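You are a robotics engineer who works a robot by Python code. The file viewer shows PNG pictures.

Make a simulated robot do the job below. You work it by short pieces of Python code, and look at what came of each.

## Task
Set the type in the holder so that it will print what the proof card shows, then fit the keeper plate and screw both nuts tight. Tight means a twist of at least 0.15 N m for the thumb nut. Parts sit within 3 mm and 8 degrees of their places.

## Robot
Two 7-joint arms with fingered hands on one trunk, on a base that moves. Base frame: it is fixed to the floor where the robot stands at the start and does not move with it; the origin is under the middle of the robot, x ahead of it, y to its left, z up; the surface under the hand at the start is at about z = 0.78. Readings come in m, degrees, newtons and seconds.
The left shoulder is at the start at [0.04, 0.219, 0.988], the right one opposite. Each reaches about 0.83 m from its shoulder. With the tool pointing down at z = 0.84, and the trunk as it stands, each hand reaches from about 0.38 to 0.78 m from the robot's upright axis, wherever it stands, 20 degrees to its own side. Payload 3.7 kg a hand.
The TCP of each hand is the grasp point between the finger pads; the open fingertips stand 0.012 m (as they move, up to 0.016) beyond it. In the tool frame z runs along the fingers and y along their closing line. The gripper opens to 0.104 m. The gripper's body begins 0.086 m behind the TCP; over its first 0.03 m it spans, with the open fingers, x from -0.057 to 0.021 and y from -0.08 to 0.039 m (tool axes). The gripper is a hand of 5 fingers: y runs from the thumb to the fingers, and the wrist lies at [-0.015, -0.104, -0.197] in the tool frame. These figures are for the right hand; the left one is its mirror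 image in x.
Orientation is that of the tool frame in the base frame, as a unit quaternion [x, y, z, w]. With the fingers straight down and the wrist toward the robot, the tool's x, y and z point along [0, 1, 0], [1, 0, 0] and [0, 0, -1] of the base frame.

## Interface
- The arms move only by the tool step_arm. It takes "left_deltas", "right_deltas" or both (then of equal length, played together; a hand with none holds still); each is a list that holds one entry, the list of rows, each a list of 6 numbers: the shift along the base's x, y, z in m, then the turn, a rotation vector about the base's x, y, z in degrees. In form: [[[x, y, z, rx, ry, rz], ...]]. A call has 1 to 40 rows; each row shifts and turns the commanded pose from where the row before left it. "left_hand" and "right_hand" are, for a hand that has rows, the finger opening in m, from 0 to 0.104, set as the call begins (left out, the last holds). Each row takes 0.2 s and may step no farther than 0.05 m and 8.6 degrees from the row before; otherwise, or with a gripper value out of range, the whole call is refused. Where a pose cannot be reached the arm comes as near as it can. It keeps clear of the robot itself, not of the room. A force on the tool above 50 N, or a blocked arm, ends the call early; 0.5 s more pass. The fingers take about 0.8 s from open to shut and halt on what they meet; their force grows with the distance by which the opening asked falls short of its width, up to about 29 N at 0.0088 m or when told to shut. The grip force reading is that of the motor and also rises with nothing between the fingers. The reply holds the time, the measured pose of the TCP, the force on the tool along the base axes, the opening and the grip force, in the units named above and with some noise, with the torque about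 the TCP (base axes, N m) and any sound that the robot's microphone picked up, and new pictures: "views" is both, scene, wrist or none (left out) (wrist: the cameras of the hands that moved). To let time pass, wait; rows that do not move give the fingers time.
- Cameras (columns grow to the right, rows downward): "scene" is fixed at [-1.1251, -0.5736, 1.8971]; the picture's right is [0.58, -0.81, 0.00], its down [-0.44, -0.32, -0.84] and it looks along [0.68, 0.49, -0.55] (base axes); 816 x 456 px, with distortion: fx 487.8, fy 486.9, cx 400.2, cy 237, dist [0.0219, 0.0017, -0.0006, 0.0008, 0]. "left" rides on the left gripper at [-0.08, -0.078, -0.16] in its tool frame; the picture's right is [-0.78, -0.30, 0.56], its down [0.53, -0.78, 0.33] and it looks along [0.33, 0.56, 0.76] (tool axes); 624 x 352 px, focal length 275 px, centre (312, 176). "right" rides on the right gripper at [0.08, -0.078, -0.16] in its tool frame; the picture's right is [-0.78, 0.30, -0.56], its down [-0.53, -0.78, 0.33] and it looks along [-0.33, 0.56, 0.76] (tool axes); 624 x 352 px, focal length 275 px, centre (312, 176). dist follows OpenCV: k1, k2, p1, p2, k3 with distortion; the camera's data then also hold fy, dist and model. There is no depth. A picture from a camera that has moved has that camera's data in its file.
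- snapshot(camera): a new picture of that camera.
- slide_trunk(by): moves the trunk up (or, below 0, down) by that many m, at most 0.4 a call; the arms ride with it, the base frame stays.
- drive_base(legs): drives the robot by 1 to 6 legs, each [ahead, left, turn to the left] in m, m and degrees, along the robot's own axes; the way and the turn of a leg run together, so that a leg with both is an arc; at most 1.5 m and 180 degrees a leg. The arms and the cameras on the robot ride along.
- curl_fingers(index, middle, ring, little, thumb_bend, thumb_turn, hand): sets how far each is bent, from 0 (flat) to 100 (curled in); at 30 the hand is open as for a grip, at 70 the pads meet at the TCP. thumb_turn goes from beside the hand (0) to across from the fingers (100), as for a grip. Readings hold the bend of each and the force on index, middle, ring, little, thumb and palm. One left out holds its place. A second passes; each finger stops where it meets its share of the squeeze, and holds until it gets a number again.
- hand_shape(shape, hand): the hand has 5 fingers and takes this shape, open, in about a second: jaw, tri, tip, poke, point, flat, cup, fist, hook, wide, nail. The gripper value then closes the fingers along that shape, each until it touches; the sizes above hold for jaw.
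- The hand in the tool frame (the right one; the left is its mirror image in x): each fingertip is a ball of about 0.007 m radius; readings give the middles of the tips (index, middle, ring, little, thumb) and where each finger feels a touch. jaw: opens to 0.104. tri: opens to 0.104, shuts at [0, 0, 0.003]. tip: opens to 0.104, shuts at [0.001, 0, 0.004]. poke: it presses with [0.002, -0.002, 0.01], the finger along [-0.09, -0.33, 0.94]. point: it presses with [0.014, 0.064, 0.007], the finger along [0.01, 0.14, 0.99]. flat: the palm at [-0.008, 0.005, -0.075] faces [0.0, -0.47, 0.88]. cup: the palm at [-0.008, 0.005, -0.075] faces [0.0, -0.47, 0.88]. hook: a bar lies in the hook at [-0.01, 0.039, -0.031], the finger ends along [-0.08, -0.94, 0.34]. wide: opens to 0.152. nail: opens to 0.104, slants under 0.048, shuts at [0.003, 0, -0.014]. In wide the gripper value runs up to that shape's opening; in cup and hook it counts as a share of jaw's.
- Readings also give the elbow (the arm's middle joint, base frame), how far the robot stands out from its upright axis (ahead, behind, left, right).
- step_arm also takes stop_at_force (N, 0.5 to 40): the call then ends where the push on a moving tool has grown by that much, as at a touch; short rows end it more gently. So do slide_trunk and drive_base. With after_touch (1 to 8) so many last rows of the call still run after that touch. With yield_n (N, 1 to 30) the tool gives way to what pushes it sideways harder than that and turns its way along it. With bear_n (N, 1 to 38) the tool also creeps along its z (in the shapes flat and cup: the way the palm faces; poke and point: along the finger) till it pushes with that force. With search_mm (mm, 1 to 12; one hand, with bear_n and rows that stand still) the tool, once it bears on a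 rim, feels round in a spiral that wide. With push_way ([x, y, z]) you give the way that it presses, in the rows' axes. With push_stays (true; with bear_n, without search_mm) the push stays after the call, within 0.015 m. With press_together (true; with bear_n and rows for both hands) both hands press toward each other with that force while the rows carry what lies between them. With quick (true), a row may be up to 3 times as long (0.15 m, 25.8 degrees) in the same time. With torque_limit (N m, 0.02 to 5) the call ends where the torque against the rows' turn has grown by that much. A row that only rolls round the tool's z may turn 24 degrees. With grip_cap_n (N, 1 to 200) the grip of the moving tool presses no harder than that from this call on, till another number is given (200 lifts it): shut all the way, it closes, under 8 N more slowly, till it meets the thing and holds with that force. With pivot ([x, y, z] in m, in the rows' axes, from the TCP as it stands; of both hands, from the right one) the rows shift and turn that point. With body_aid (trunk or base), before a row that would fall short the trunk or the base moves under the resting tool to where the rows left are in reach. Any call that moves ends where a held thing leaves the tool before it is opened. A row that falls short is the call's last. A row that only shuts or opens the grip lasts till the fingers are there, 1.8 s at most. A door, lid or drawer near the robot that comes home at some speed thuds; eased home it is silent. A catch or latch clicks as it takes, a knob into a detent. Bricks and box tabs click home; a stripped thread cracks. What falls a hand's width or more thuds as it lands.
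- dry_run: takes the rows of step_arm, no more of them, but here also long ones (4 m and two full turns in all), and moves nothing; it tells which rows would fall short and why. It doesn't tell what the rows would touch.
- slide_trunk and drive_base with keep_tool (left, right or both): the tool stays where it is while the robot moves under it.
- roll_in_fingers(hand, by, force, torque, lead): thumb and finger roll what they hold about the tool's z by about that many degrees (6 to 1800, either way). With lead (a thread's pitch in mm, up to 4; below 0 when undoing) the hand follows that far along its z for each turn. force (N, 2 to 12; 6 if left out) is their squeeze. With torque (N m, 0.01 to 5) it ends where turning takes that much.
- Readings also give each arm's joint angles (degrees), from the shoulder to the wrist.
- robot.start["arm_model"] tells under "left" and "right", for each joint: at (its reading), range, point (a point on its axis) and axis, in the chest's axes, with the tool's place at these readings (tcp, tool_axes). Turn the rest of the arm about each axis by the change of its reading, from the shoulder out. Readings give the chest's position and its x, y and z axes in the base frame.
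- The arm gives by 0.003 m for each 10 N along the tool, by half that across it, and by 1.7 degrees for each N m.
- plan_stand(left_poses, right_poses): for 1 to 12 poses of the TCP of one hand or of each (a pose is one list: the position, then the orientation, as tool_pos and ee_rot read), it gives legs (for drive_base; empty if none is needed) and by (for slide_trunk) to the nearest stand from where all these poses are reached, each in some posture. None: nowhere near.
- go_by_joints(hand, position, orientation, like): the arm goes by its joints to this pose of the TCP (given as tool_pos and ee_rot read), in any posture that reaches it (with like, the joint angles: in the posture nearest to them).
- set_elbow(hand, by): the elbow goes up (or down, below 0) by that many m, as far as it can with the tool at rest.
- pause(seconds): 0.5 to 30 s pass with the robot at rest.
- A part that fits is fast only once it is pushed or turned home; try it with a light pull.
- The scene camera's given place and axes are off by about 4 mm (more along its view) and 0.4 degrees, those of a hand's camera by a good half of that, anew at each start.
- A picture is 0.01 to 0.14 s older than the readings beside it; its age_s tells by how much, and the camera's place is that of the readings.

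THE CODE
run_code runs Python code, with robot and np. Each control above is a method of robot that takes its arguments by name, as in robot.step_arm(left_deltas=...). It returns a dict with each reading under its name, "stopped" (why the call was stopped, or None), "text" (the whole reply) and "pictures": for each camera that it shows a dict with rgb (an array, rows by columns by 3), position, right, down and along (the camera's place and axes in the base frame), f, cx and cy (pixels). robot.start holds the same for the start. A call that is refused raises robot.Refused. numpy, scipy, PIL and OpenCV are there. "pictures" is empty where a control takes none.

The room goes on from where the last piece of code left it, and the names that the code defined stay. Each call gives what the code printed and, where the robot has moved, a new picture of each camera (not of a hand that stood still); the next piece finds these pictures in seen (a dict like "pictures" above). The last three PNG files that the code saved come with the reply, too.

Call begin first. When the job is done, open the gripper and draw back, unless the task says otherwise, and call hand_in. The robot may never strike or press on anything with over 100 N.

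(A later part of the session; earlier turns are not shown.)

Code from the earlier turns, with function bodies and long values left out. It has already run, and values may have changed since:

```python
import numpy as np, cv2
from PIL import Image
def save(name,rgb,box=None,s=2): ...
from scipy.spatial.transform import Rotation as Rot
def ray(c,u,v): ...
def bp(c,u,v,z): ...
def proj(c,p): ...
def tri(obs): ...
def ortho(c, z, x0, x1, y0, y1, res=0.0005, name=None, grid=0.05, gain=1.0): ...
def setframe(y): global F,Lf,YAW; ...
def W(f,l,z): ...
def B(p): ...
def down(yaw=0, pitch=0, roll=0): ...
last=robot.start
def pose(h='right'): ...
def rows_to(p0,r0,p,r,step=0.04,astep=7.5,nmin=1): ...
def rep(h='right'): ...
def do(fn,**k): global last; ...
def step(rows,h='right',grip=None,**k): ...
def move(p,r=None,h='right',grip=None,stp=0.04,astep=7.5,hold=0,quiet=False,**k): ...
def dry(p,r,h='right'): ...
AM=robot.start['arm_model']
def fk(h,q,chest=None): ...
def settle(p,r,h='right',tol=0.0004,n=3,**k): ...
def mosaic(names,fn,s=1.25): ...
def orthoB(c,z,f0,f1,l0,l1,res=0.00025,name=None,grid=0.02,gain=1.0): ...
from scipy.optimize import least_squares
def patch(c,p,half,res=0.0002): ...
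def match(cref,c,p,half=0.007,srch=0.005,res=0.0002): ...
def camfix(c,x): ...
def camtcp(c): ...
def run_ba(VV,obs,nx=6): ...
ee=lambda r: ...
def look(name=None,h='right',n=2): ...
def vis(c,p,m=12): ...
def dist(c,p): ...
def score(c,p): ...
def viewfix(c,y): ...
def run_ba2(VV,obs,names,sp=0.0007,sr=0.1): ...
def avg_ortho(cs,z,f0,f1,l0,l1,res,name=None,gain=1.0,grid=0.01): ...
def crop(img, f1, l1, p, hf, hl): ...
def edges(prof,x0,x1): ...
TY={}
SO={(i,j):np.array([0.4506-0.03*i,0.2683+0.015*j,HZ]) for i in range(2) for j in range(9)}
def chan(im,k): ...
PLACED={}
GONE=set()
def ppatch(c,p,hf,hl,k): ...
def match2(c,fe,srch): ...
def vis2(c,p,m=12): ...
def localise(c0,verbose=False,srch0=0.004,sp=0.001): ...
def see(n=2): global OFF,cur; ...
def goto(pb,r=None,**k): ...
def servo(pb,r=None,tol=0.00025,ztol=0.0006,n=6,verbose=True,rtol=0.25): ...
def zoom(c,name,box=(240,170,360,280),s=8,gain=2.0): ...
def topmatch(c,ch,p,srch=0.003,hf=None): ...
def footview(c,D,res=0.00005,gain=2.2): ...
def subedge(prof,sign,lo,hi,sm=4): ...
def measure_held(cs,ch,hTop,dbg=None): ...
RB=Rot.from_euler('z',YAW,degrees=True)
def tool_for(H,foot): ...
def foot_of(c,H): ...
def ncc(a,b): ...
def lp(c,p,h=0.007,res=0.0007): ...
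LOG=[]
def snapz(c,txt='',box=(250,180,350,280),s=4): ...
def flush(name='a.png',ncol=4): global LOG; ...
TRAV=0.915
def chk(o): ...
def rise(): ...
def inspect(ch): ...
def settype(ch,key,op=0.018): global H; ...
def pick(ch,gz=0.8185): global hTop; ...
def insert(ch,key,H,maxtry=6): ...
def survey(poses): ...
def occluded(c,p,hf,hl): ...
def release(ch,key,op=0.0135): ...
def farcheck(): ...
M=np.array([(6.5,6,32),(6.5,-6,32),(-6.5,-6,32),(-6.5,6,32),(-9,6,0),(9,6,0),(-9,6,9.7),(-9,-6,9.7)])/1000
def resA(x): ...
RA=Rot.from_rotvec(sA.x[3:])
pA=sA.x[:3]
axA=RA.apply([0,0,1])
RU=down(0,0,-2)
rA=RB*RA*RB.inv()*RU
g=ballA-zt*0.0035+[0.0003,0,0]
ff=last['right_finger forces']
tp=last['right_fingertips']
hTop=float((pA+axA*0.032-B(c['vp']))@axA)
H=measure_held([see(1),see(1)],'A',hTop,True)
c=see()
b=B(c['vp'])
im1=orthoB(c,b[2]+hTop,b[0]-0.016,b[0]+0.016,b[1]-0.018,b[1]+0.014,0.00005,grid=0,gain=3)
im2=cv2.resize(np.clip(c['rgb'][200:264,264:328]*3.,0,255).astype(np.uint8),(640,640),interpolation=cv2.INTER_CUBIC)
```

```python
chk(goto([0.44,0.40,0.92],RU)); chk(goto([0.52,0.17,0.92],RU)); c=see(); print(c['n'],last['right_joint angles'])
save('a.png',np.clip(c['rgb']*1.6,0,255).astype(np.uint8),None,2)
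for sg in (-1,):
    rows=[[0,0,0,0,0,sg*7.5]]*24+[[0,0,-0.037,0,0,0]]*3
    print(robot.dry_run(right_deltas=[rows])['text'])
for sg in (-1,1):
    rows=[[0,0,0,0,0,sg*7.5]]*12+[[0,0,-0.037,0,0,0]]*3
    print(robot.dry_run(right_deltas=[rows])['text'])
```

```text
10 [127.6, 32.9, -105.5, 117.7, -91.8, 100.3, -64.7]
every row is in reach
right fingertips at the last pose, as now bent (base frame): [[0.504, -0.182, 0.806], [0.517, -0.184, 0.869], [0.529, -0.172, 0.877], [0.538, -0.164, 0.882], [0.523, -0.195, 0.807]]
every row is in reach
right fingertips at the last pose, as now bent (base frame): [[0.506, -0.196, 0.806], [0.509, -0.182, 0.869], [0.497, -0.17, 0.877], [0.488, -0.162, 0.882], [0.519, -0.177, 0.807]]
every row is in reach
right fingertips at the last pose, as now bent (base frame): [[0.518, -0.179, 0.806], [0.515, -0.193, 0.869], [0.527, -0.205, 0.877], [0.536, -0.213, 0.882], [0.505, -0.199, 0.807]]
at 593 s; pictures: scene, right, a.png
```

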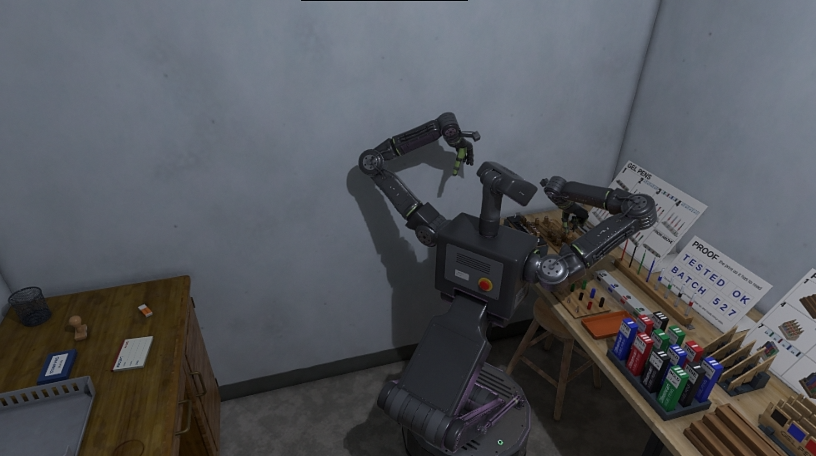

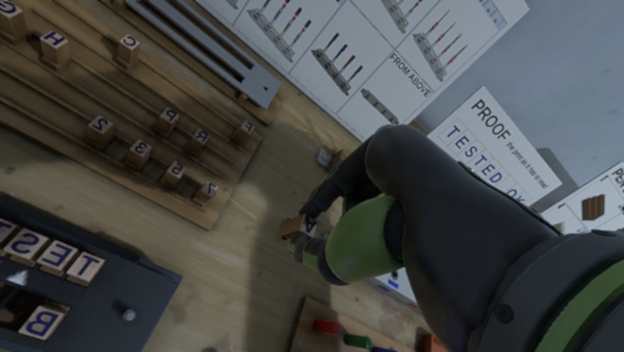

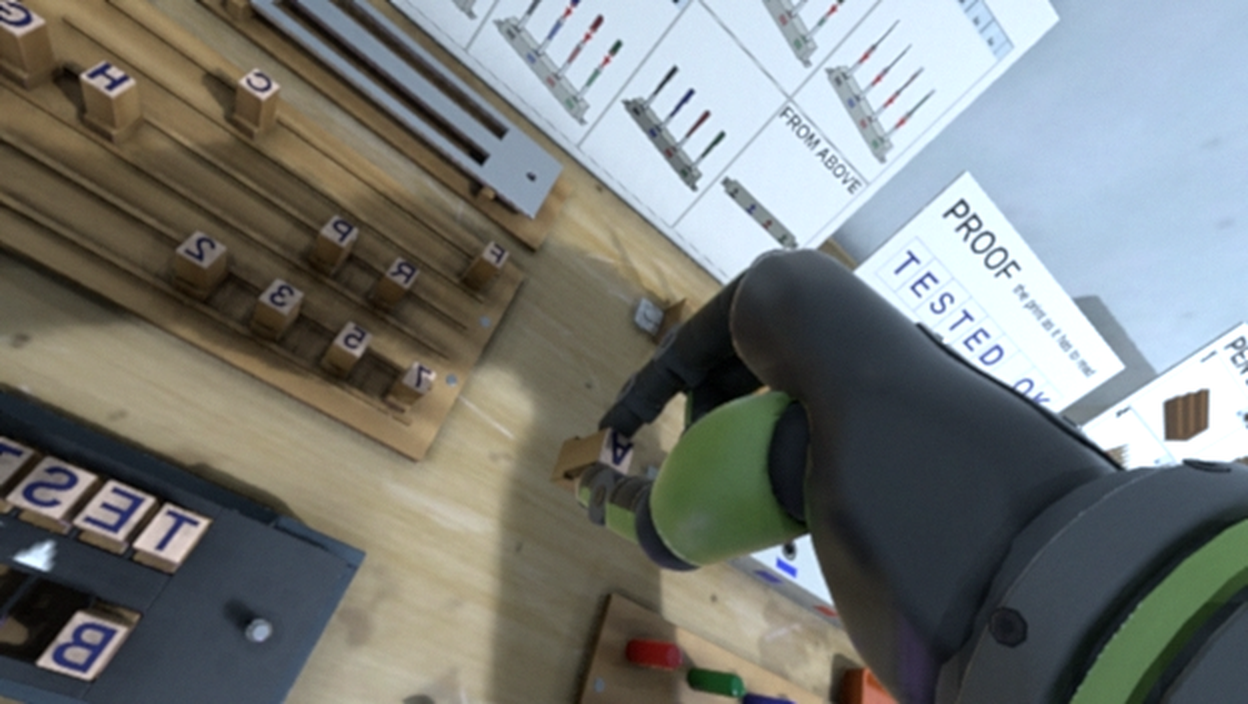

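```python
chk(step([[0,0,0,0,0,-7.5]]*24)); rep(); print(last['right_joint angles'])
p,r=pose(); print((r*(down(180,0,-2)).inv()).as_rotvec(degrees=True))
chk(move(W(0.52,0.17,0.83),down(180,0,-2),stp=0.025,stop_at_force=4))
o=step([[0,0,-0.002,0,0,0]]*14,stop_at_force=2.0); rep()
c=look(); snapz(c,'down'); print(last['right_mean force']); pdown=B(pose()[0])
assert o['stopped'] and abs(pdown[2]-0.8093)<0.004
step([[0]*6]*2,grip=0.032); c=look(); snapz(c,'open'); print(last['right_finger forces'])
chk(step([[0,0,0.006,0,0,0]]*4+[[0,0,0.029,0,0,0]]*3))
chk(step([[0,0,0,0,0,7.5]]*24)); rep()
chk(goto([0.53,0.13,0.875])); c1=see(); snapz(c1,'look1',(200,180,300,280)); print(c1['n'])
flush()
```

```text
t=597.8 right B [0.5189 0.169  0.9216] F [ 0.7  0.7 -0.8] w 0.008 g 5.8 elbowB [ 0.533 -0.102  1.145] stop: None
[126.9, 31.9, -126.0, 81.0, -20.6, 91.3, 72.8]
[ 0.21560082  0.44988384 -0.19945075]
t=602.0 right B [0.5201 0.1712 0.8289] F [ 0.4  0.3 -0.3] w 0.0065 g 6.4 elbowB [ 0.554 -0.1    1.1  ] stop: None
t=605.0 right B [0.5199 0.1717 0.8088] F [-0.4 -0.   0.3] w 0.0073 g 6.2 elbowB [ 0.559 -0.099  1.093] stop: stopped in row 12 (right hand): the force on the tool changed by as much as was asked; the commanded pose now lies on the row's line, as far along as the tool got
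[0.13, -0.16, 0.4]
[0.1, 0.0, 0.0, 0.0, 0.0, 0.1]
t=614.7 right B [0.5194 0.1679 0.9195] F [0.3 0.2 0. ] w 0.0307 g 0.0 elbowB [ 0.508 -0.105  1.189] stop: None
6
at 616 s; pictures: scene, right, a.png
```

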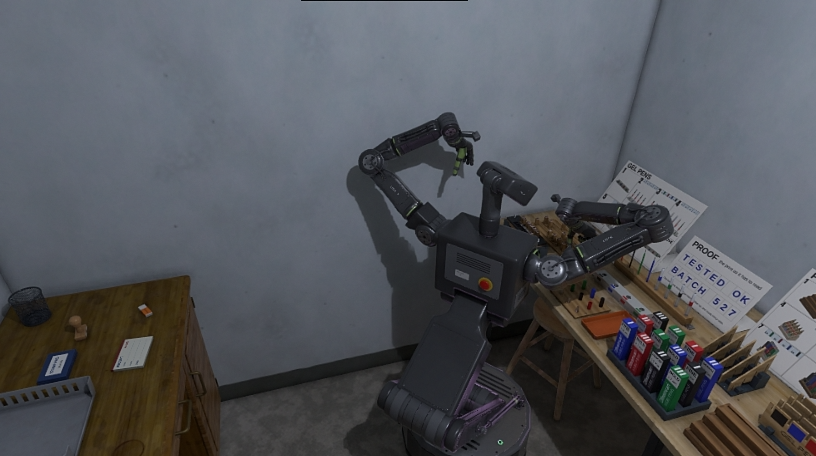

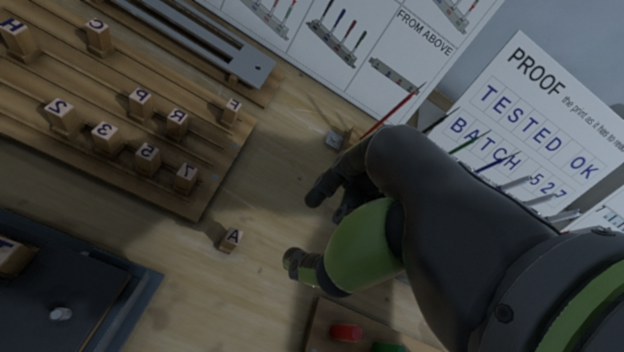

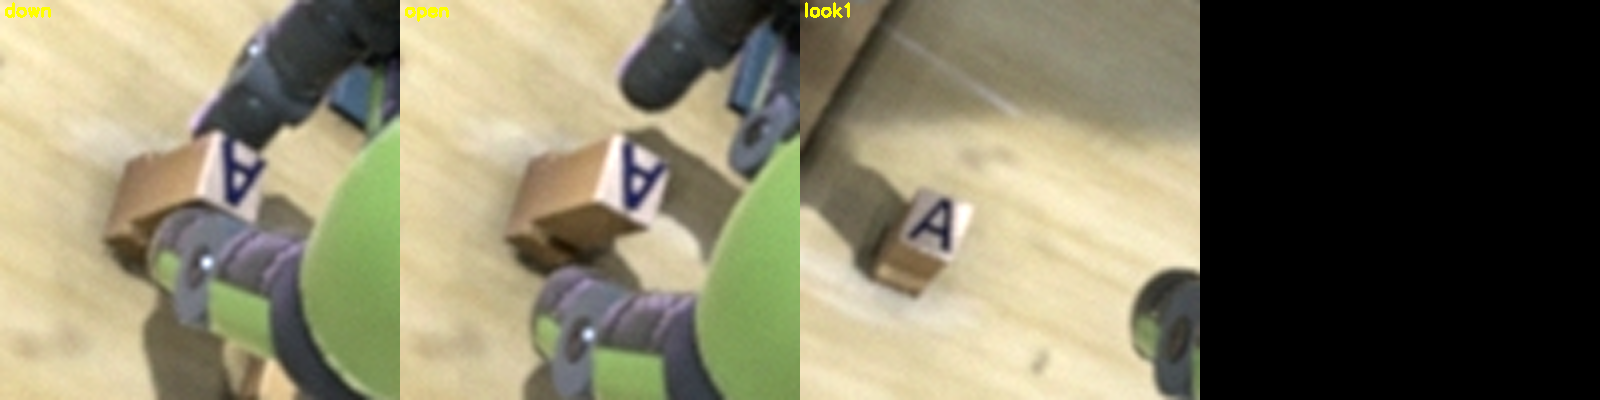

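```python
def pick(ch,dz=-0.0016,yaw=0):
    global hTop
    p=TY[ch].copy(); rise(); r=down(yaw,0,8)
    chk(goto([p[0],p[1],TRAV],r,grip=0.024)); chk(goto([p[0],p[1],p[2]+0.03],r)); c=see()
    q,sc=topmatch(c,ch,p)
    print(' pick',ch,'seen off',None if q is None else np.round((q-p)[:2]*1000,1),'sc %.2f'%sc,'n',c['n'])
    if q is None or np.abs((q-p)[:2]).max()>0.0015: raise RuntimeError('type not where expected')
    t=np.array([p[0]+0.0003,p[1]+0.0001,p[2]+dz])
    servo(t+[0,0,0.017],r,tol=0.001,ztol=0.0015,n=4,verbose=False)
    GONE.add(ch)
    chk(step([[0,0,-0.0085,0,0,0]]*2,stop_at_force=3))
    c=servo(t,r,tol=0.0005,ztol=0.0007,n=6,verbose=False)
    e=B(c['vp'])-t
    if np.abs(e).max()>0.0015: raise RuntimeError('pick pose off %s'%e)
    step([[0]*6],grip=0.0,grip_cap_n=6); c2=see(); ff=last['right_finger forces']; tp=last['right_fingertips']
    hTop=p[2]-(B(c['vp'])[2]+B(c2['vp'])[2])/2; snapz(c2,'grip '+ch)
    print('  grip e',np.round(e*1000,1),'forces',ff[0],ff[4],'tip gap %.4f'%(tp[0][1]-tp[4][1]),'hTop %.4f'%hTop,'n',c['n'])
    if min(ff[0],ff[4])<3.5 or tp[0][1]-tp[4][1]<0.020: raise RuntimeError('bad grip')
    chk(step([[0,0,0.005,0,0,0]]*4)); rise()
def release(ch,key,op=0.0172):
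    so=SO[key]
    c=cur; q,sc=topmatch(c,ch,so+[0,0,0.0225],hf=0.0044)
    b=B(c['vp']); tp=last['right_fingertips']
    sh=np.clip(so[0]-0.0006-b[0],-0.0025,0.0025)
    if sh<-0.0004: step([W(max(sh,-0.0015),0,0).tolist()+[0,0,0]]); sh=sh-max(sh,-0.0015)
    step([W(sh,0,0).tolist()+[0,0,0],[0]*6,[0]*6],grip=op)
    for i in range(4):
        ff=last['right_finger forces']; tp=last['right_fingertips']; to=last.get('right_touch')
        print('  released sh %.1f'%(sh*1000),ff[0],ff[4],'tips',tp[0],tp[4],to if max(ff)>0.2 else '')
        if max(ff[0],ff[4])<0.25: break
        k=0 if ff[0]>ff[4] else 4
        sh=-0.0008*np.sign(to[k][1]-tp[k][1]) if to and to[k] else 0
        step([W(sh,0,0).tolist()+[0,0,0],[0]*6])
    chk(step([[0,0,0.002,0,0,0]]*3)); c=see(); snapz(c,'6mm up')
    q,sc=topmatch(c,ch,so+[0,0,0.0225],srch=0.005,hf=0.0044); print('  after 6 mm',None if q is None else np.round((q-so)[:2]*1000,1),'sc %.2f'%sc,last['right_finger forces'])
    if q is None or np.abs((q-so)[:2]).max()>0.002: raise RuntimeError('type follows?')
    chk(step([[0,0,0.002,0,0,0]]*2)); chk(step([[0,0,0.006,0,0,0]]*2,grip=0.024)); PLACED[key]=ch
    chk(goto([so[0]+0.008,so[1]-0.02,0.90])); c=see()
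    q,sc=topmatch(c,ch,so+[0,0,0.0225]); snapz(c,'done '+ch,(220,180,320,280))
    print('  placed',ch,None if q is None else np.round((q-so)[:2]*1000,2),'sc %.2f'%sc)
    if q is None or np.abs((q-so)[:2]).max()>0.0015: raise RuntimeError('check placed type')
q,sc=topmatch(c1,'A',[0.52,0.170,0.812],srch=0.006); print(q,sc)
orthoB(c1,0.812,q[0]-0.015,q[0]+0.015,q[1]-0.015,q[1]+0.015,0.00005,'b.png',grid=0.005,gain=2)
TYA0=TY['A'].copy(); TY['A']=q
try:
    pick('A'); H=inspect('A')
finally: flush()
```

```text
[0.52148891 0.16673085 0.812     ] 0.8308873772621155
 pick A seen off [ 0.2 -0.3] sc 0.93 n 5
  grip e [-0.4 -0.3  0.6] forces 5.1 5.2 tip gap 0.0246 hTop 0.0010 n 5
  held A top [-2.  -0.4] foot [-1.25  0.53] yaw e/t 4.4 3.0 tilt [-1.3 -1.7] sc 0.91 resid 0.04
at 631 s; pictures: scene, right, b.png, a.png
```

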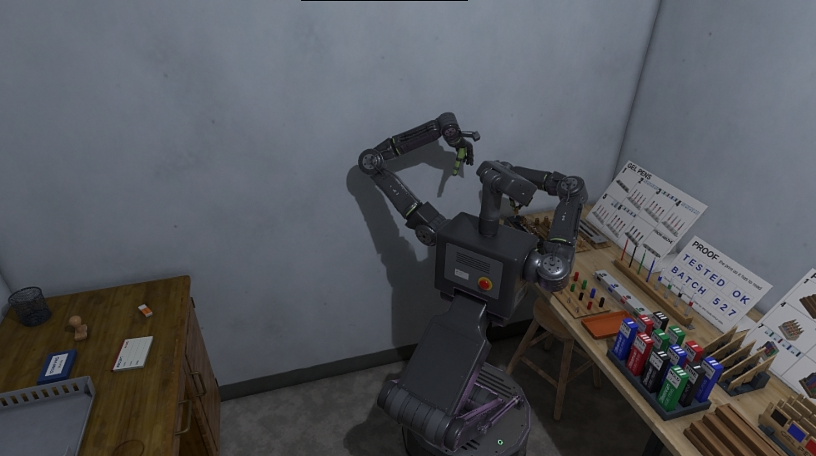

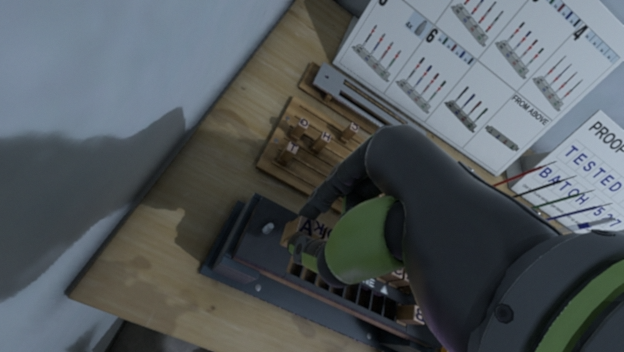

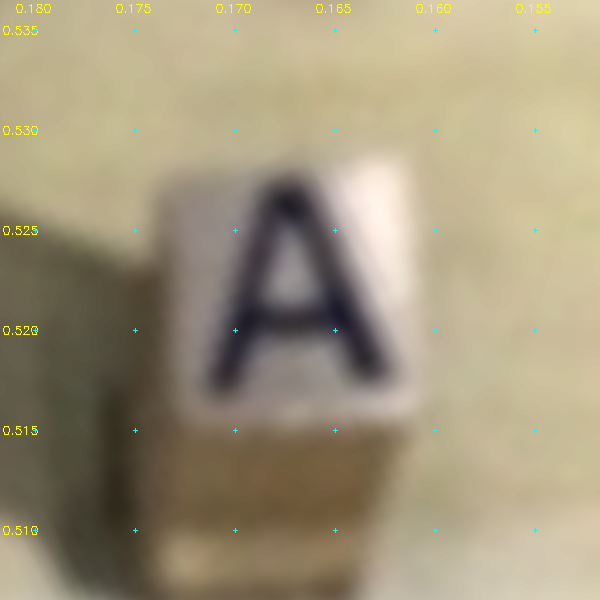

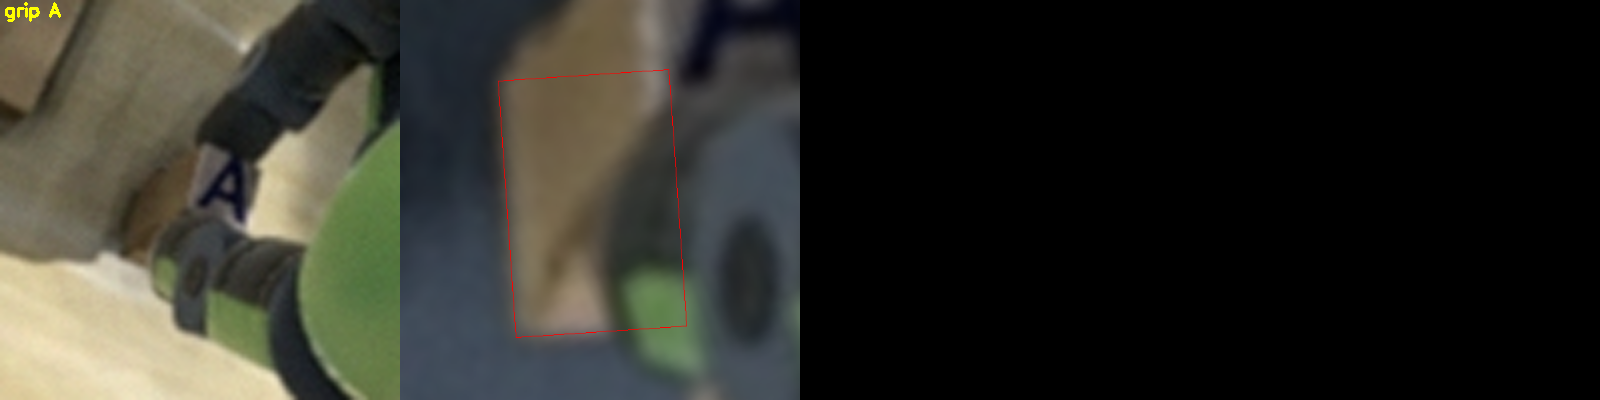

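```python
try:
    insert('A',(1,1),H); release('A',(1,1)); farcheck()
finally: flush()
```

```text
try 0 n 32 [[-0.2, -0.3, 1.8], [-0.2, 0.2, 0.4, -0.06], [0.7, -0.7, -2.3, -0.04], [-0.7, 0.3, -5.4, 0.47], [-0.5, 0.8, -8.5, -0.03], [0.5, 0.4, -10.2, 0.6]]
  released sh -1.0 2.3 0.1 tips [0.0009, 0.014, 0.0045] [-0.0004, -0.017, 0.0023] [[-0.001, 0.0271, -0.009], None, None, None, None]
  released sh -0.8 2.4 0.0 tips [0.0, 0.0147, 0.0041] [-0.0004, -0.017, 0.0023] [[0.0005, 0.0282, -0.0085], None, None, None, None]
  released sh -0.8 1.8 0.1 tips [0.0001, 0.016, 0.004] [-0.0004, -0.017, 0.0023] [[0.0001, 0.0298, -0.0098], None, None, None, None]
  released sh -0.8 0.0 0.0 tips [0.0001, 0.016, 0.004] [-0.0004, -0.017, 0.0023] 
  after 6 mm [-0.  -0.5] sc 0.91 [0.1, 0.0, 0.1, 0.1, 0.0, 0.0]
  placed A [-0.39 -0.3 ] sc 0.82
  far row [(2, [-0.2, -0.1]), (3, [-0.2, -0.1]), (4, [-0.1, -0.0]), (5, [-0.1, -0.1]), (7, [0.1, -0.1]), (8, [0.2, -0.0])]
at 658 s; pictures: scene, right, a.png
```

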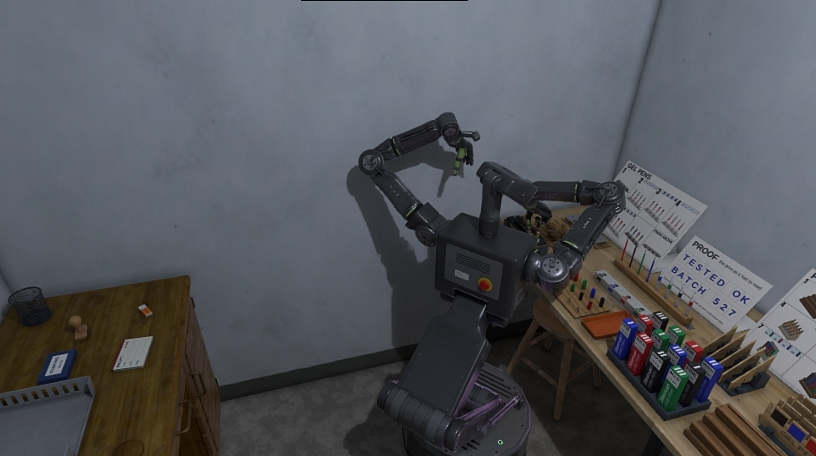

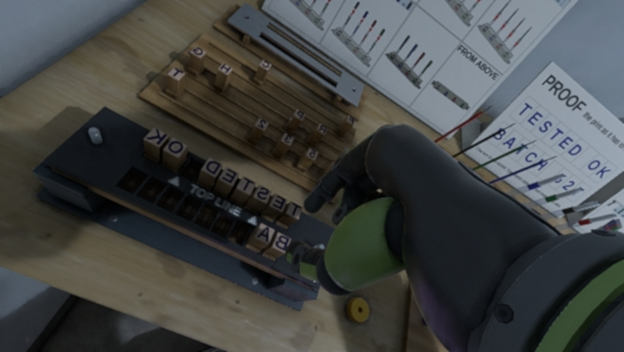

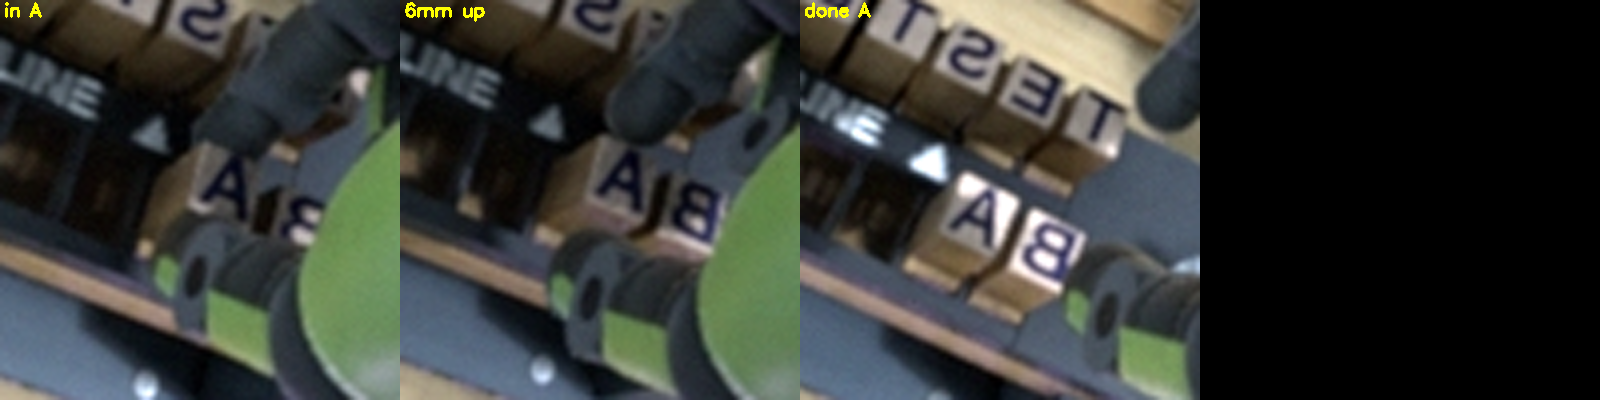

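```python
_rel=release
def release(ch,key,op=0.0172):
    so=SO[key]; b=B(cur['vp'])
    sh=np.clip(so[0]-0.001-b[0],-0.0015,0.0)
    step([W(sh,0,0.0028).tolist()+[0,0,0]]); see()
    _rel(ch,key,op)
try:
    settype('T',(1,2),op=0.0172); farcheck()
finally: flush()
```

```text
pick T seen off [ 0.4 -0.1] sc 0.88 n 8
  grip e [-0.1 -0.2  0.4] forces 4.8 4.8 tip gap 0.0239 hTop 0.0012 n 7
  took 32 s
Traceback (most recent call last):
  File "code36", line 81, in settype
    pick(ch); H=inspect(ch); insert(ch,key,H); release(ch,key,op)
    ~~~~^^^^
  File "code57", line 20, in pick
    chk(step([[0,0,0.005,0,0,0]]*4)); rise()
                                      ~~~~^^
  File "code36", line 20, in rise
    if b[2]<TRAV-0.004: chk(goto([b[0],b[1],TRAV],pose()[1]))
                        ~~~^^^^^^^^^^^^^^^^^^^^^^^^^^^^^^^^^^
  File "code36", line 17, in chk
    if o['stopped']: raise RuntimeError('stopped: '+o['stopped'])
                     ^^^^^^^^^^^^^^^^^^^^^^^^^^^^^^^^^^^^^^^^^^^^
RuntimeError: stopped: stopped in row 2 (right hand): the held thing left the tool; the commanded pose is now the measured one
at 676 s; pictures: scene, right, a.png
```

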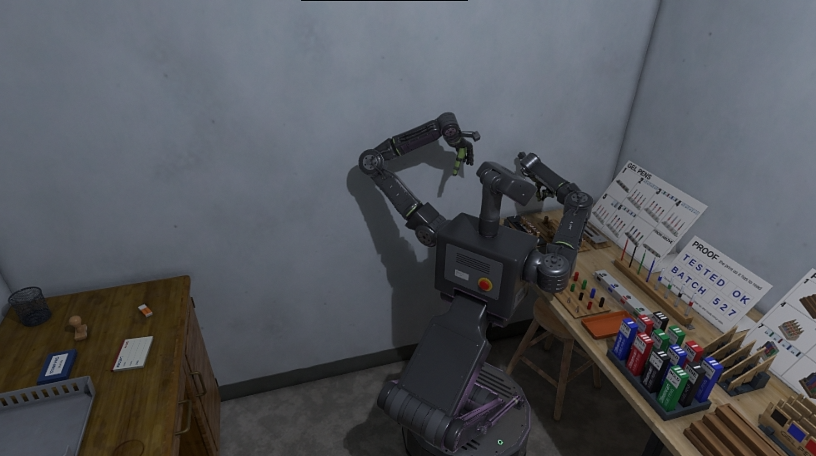

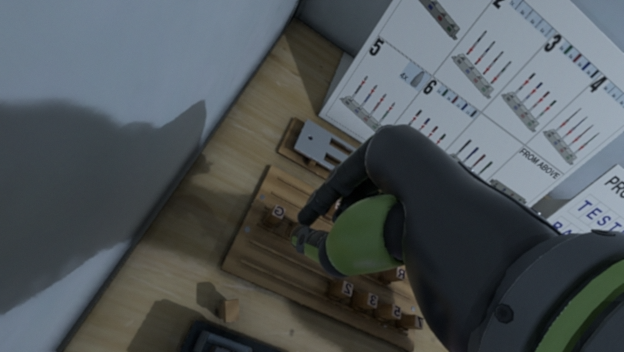

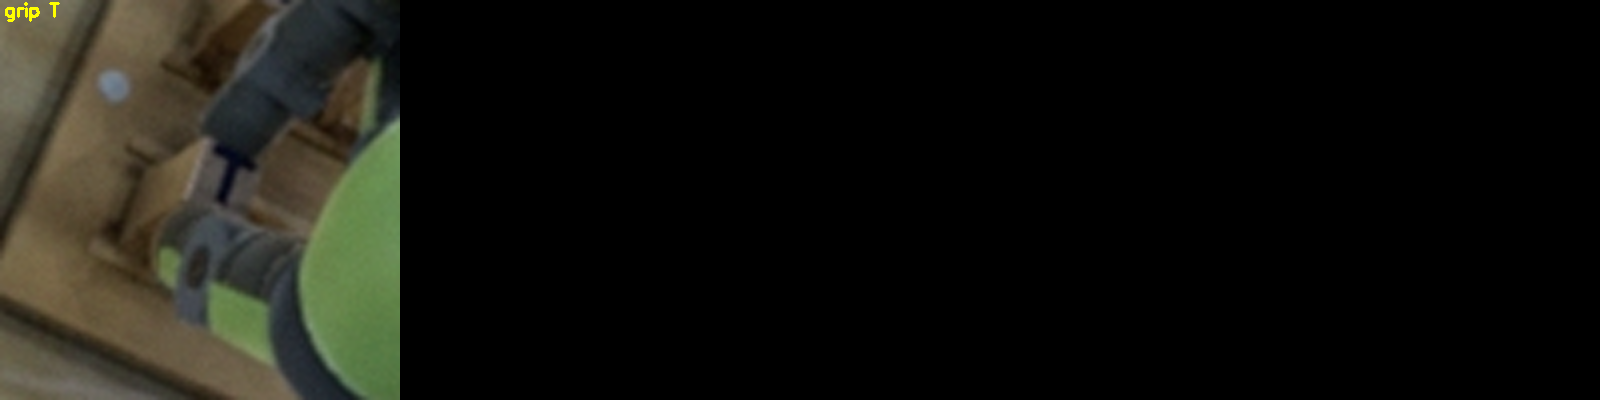

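```python
print(last['text'][-900:]); rep()
step([[0]*6],grip=0.024)
c1=see(); zoom(c1,'a.png',(170,250,290,352),9,2.5); print(c1['n'],B(bp(c1,228,310,0.795)))
chk(goto([0.53,0.37,0.905])); c2=see(); print(c2['n'],proj(c2,bp(c1,228,310,0.795)))
u,v=proj(c2,bp(c1,228,310,0.795)).astype(int); v=min(v,302); zoom(c2,'b.png',(u-60,v-50,u+60,v+50),9,2.5); print(u-60,v-50)
```

```text
t_torque: [0.02, -0.03, 0.0]
right_gripper_width: 0.0006
right_grasp_force: 1.9
right_shape: tip
right_bend: [69.0, 93.0, 95.0, 96.0, 71.0, 100.0]
right_finger forces: [0.1, 0.0, 0.0, 0.0, 0.0, 0.0]
right_fingertips: [[0.001, 0.0075, 0.0041], [-0.0091, -0.0044, -0.0474], [-0.0253, -0.0073, -0.0551], [-0.0366, -0.0082, -0.0621], [-0.0007, -0.007, 0.0034]]
right_joint angles: [104.6, -3.6, -89.0, 56.8, -115.7, 95.9, -82.0]
right_elbow: [0.4333, -0.2138, 1.0673]
right joints allow a turn about the tool's z of: [30.0, -80.0]
trunk travel left (down, up): [-0.224, 0.248]
robot x, y, heading: [0.0876, -0.0361, 0.4]
stands out: [0.645, 0.428, 0.551, 0.275]
chest position: [0.0895, -0.0363, 0.9863]
chest axes: [[1.0, 0.0018, -0.0008], [-0.0018, 1.0, -0.0018], [0.0008, 0.0018, 1.0]]
heard: thud
stopped in row 2 (right hand): the held thing left the tool; the commanded pose is now the measured one
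t=675.6 right B [0.5487 0.4311 0.9181] F [ 0.4 -0.4  0.2] w 0.0006 g 1.9 elbowB [0.473 0.1   1.067] stop: stopped in row 2 (right hand): the held thing left the tool; the commanded pose is now the measured one
6 [0.49336921 0.43375148 0.795     ]
18 [177.62944212 260.22495524]
117 210
at 678 s; pictures: scene, right, a.png, b.png
```

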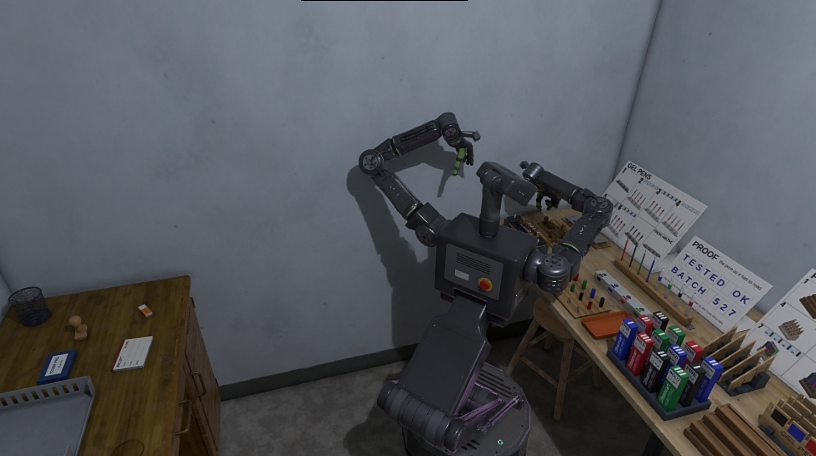

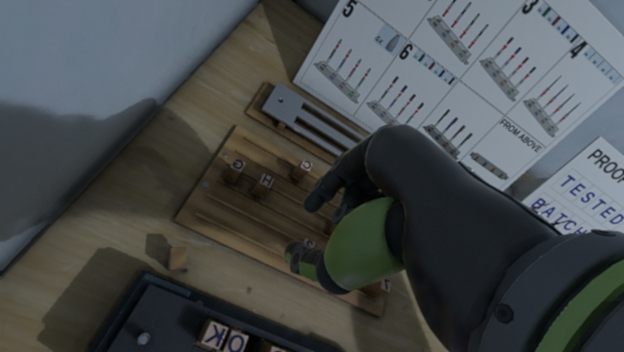

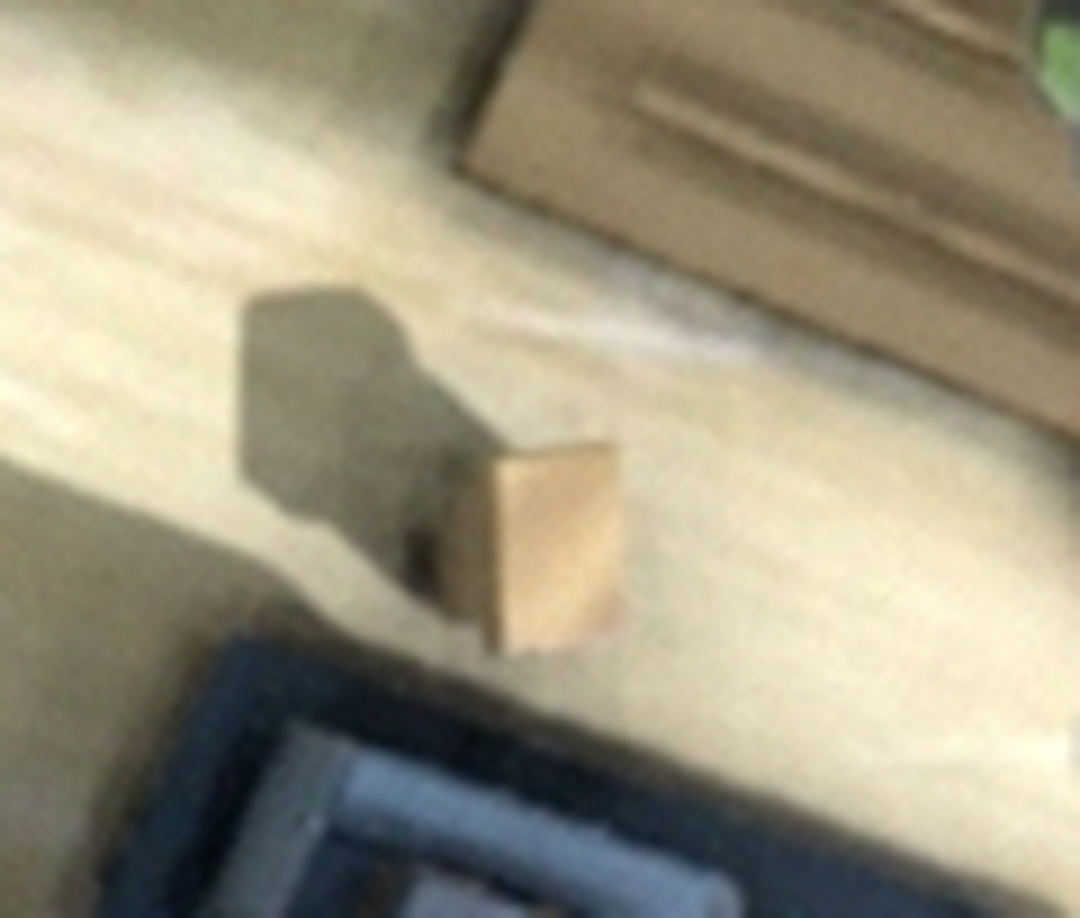

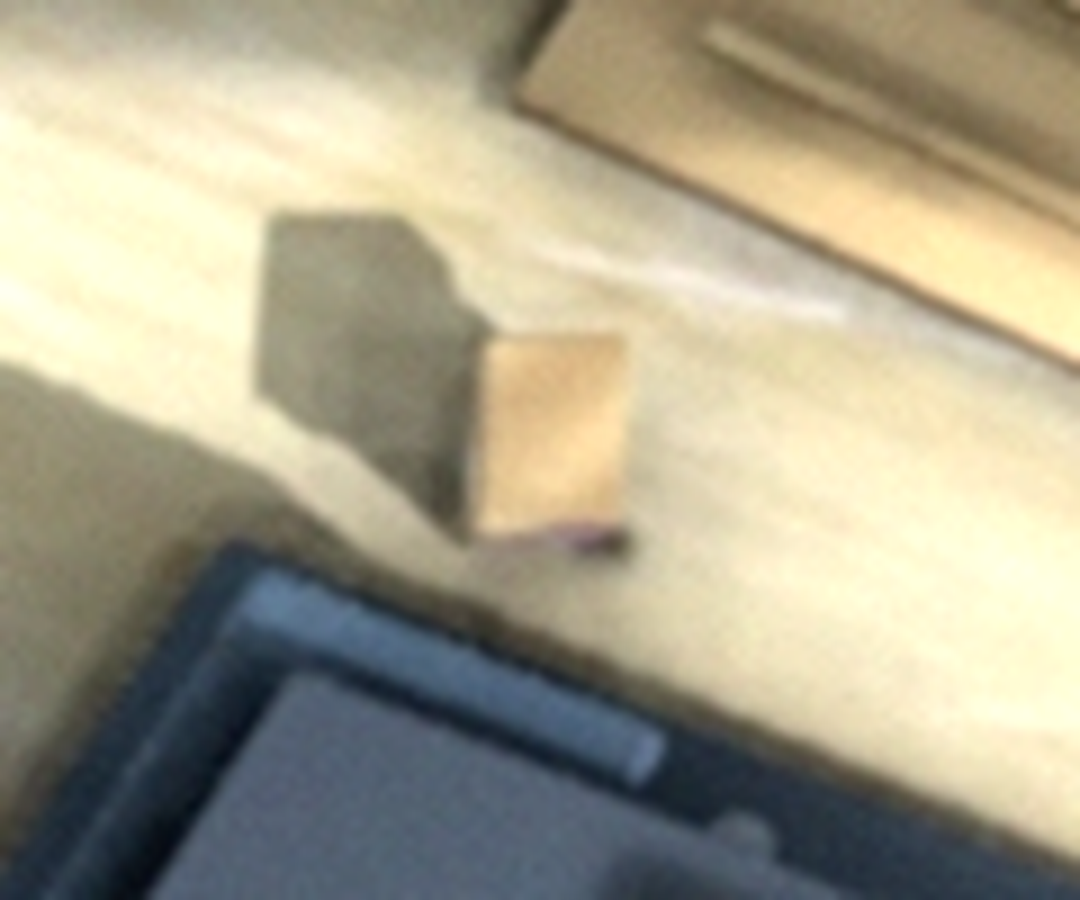

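```python
chk(goto([0.56,0.385,0.88])); c3=see(); print(c3['n'])
Image.fromarray(np.hstack([orthoB(c,0.812,0.455,0.535,0.395,0.475,0.00015,gain=2,grid=0.01) for c in (c1,c2,c3)])).save('a.png')
```

```text
13
at 680 s; pictures: scene, right, a.png
```

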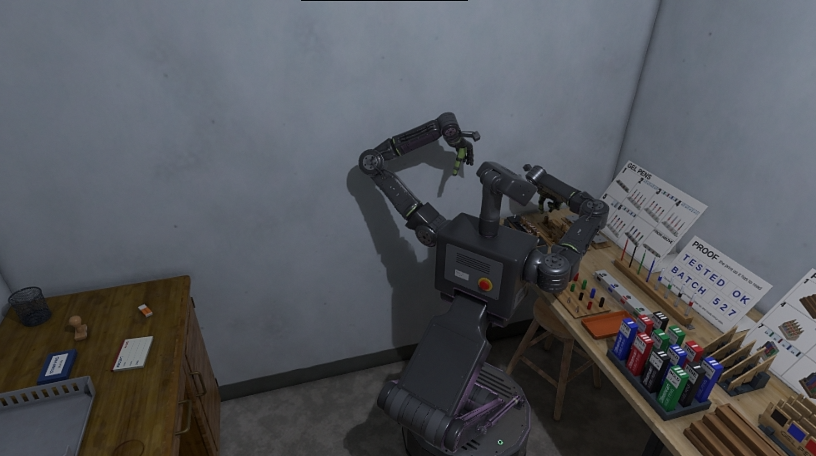

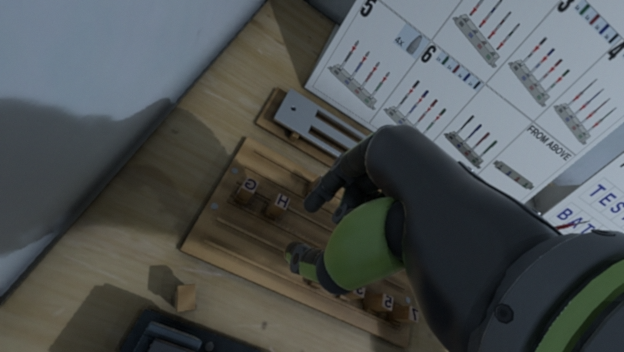

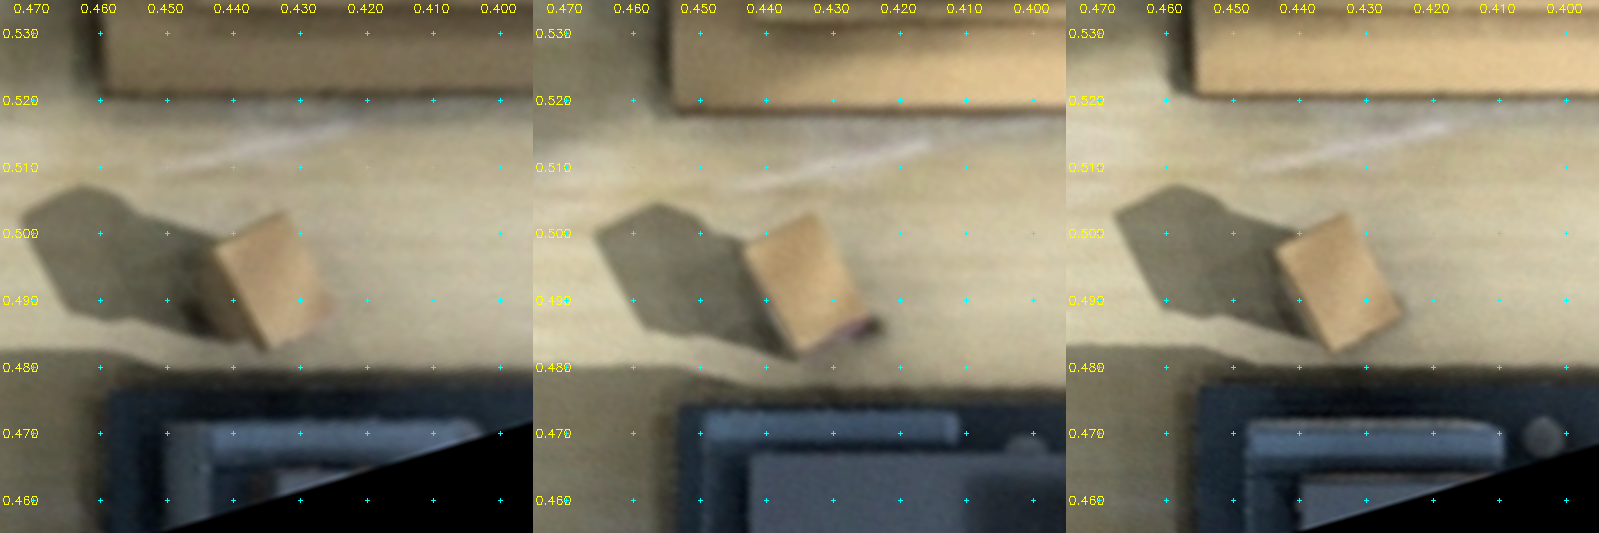

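```python
pT=np.array([0.4925,0.4338,0.812])
chk(goto([0.53,0.39,0.92])); p0,r0=pose(); print(last['right_joint angles'])
def path_rows(p0,r0,wps):
    rows=[]
    for p,r in wps:
        rows+=rows_to(p0,r0,p,r,0.045,8.3); p0,r0=p,r
    return rows
for pit,rol in ((0,0),(15,0),(0,15),(0,-15)):
    r=down(119,pit,rol)
    rows=path_rows(p0,r0,[(W(0.4925,0.42,0.92),r),(W(0.4925,0.4338,0.808),r)])
    print(pit,rol,robot.dry_run(right_deltas=[rows])['text'][:330])
```

```text
[105.8, 3.4, -88.5, 72.6, -113.7, 100.5, -74.9]
0 0 right hand would fall short: row 12, 13, 14, 15 (row 12: joint 7 at its end (1 is at the shoulder); short by 0.002 m and 5.0 degrees; another posture of the arm reaches the last pose; with body_aid the robot looks for a place from which the rows are in reach)
right fingertips at the last pose, as now bent (base frame): [[0.659, 
15 0 right hand would fall short: row 13, 14, 15 (row 13: joint 7 at its end (1 is at the shoulder); short by 0.003 m and 8.0 degrees; another posture of the arm reaches the last pose; with body_aid the robot looks for a place from which the rows are in reach)
right fingertips at the last pose, as now bent (base frame): [[0.659, 0.05
0 15 right hand would fall short: row 12, 13, 14, 15, 17, 18 (row 12: joint 7 at its end (1 is at the shoulder); short by 0.003 m and 8.0 degrees; another posture of the arm reaches the last pose; with body_aid the robot looks for a place from which the rows are in reach)
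right fingertips at the last pose, as now bent (base frame): [
0 -15 right hand would fall short: row 13, 14, 15 (row 13: joint 7 at its end (1 is at the shoulder); short by 0.003 m and 8.0 degrees; another posture of the arm reaches the last pose; with body_aid the robot looks for a place from which the rows are in reach)
right fingertips at the last pose, as now bent (base frame): [[0.66, 0.056
at 681 s; pictures: scene, right
```

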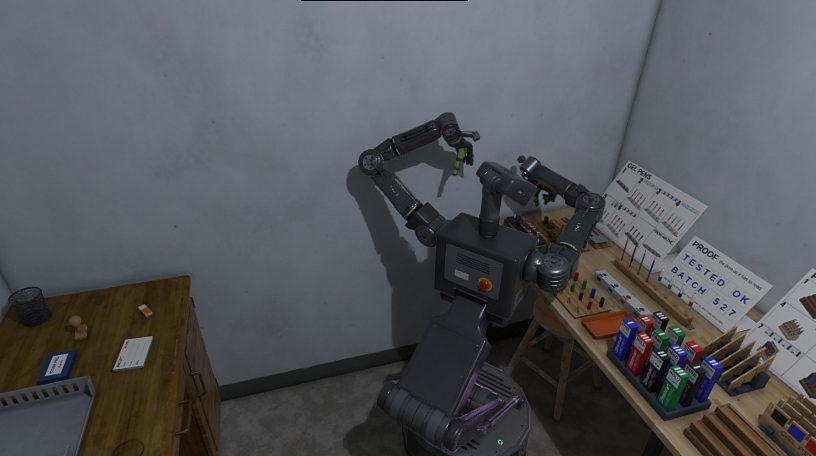

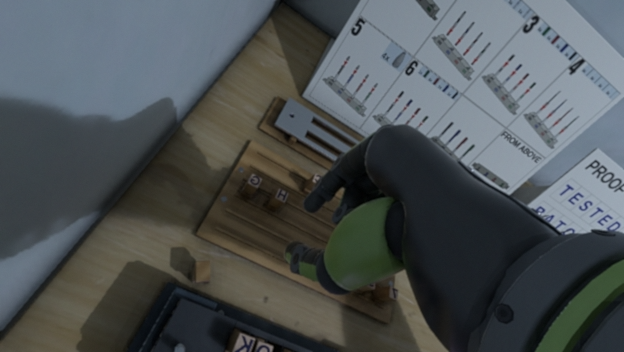

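```python
RG=np.array(AM['right']['range'])
def ik(p,r,q0,w=0.002,h='right',marg=4):
    Rm=r.as_matrix(); lo=RG[:,0]+marg;hi=RG[:,1]-marg
    q0=np.clip(np.array(q0,float),lo+0.1,hi-0.1)
    def res(q):
        t,Rt,_=fk(h,q); return np.r_[(t-p)*1000,np.degrees(Rot.from_matrix(Rt@Rm.T).as_rotvec())*3,(q-q0)*w]
    s=least_squares(res,q0,bounds=(lo,hi)); return s.x,np.linalg.norm(s.fun[:6])
q=last['right_joint angles']
for z in (0.92,0.808):
    for yaw in (90,105,119):
        qq,e=ik(W(0.4925,0.4338,z),down(yaw),q); print(z,yaw,np.round(qq),round(e,2),np.round(B(fk('right',qq)[2][3]),3))
rng=np.random.default_rng(0); sols=[]
for i in range(25):
    qq,e=ik(W(0.4925,0.4338,0.808),down(119),rng.uniform(RG[:,0],RG[:,1]))
    if e<0.5: print(np.round(qq),np.round(B(fk('right',qq)[2][3]),3))
```

```text
0.92 90 [ 102.   11.  -84.   70.  -90.   65. -168.] 7.23 [0.526 0.039 1.053]
0.92 105 [ 104.   14.  -88.   79.  -90.   57. -168.] 44.04 [0.534 0.021 1.063]
0.92 119 [ 109.   17.  -97.   86.  -90.   47. -168.] 78.1 [0.534 0.005 1.086]
0.808 90 [  96.   12.  -96.   73.  -90.   50. -168.] 0.65 [0.533 0.037 1.019]
0.808 105 [ 102.   14. -105.   81.  -90.   40. -168.] 35.52 [0.535 0.026 1.045]
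0.808 119 [ 110.   12. -119.   87.  -90.   26. -168.] 66.14 [0.525 0.024 1.085]
[ 115.   -4. -143.   56.    2.   45.  114.] [0.469 0.088 1.104]
[  63.  -19.   -6.   56. -151.  100.  129.] [0.411 0.133 0.871]
[ 66. -10. -23.  56.  48. -94. -43.] [0.449 0.109 0.877]
[ 71.  -2. -42.  56.  67. -85. -37.] [0.484 0.086 0.899]
[ 102.    6. -111.   56.  -44.   52.  135.] [0.512 0.062 1.045]
[ 70.  -3. -38.  56.  63. -87. -38.] [0.477 0.091 0.893]
[ 64. -16. -12.  56.  36. -98. -48.] [0.425 0.124 0.871]
[ 115.   -4. -143.   56.    2.   45.  114.] [0.469 0.088 1.104]
at 681 s; pictures: none, as the robot has not moved
```

```python
chk(goto([0.56,0.25,0.93])); chk(goto([0.60,0.02,0.95],down(0,0,8))); cA=see()
Image.fromarray(np.hstack([orthoB(cA,z,0.35,0.78,-0.02,0.30,0.0005,gain=1.8,grid=0.02) for z in (0.78,0.805)])).save('a.png')
chk(goto([0.53,0.25,0.93],down()))
rows=[[0,0,0,0,0,-241/29]]*29+[list(W(-0.0375/4,0.18/4,0))+[0,0,0]]*4+[[0,0,-0.0408,0,0,0]]*3
print(robot.dry_run(right_deltas=[rows])['text'])
```

```text
LOCALISE: few features 0
right hand would fall short: row 13, 14, 15 (row 13: joint 3, 6 at its end (1 is at the shoulder); short by 0.002 m and 8.0 degrees; another posture of the arm reaches the last pose; with body_aid the robot looks for a place from which the rows are in reach)
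right fingertips at the last pose, as now bent (base frame): [[0.654, 0.054, 0.804], [0.66, 0.03, 0.855], [0.675, 0.024, 0.864], [0.686, 0.022, 0.87], [0.649, 0.016, 0.805]]
at 687 s; pictures: scene, right, a.png
```

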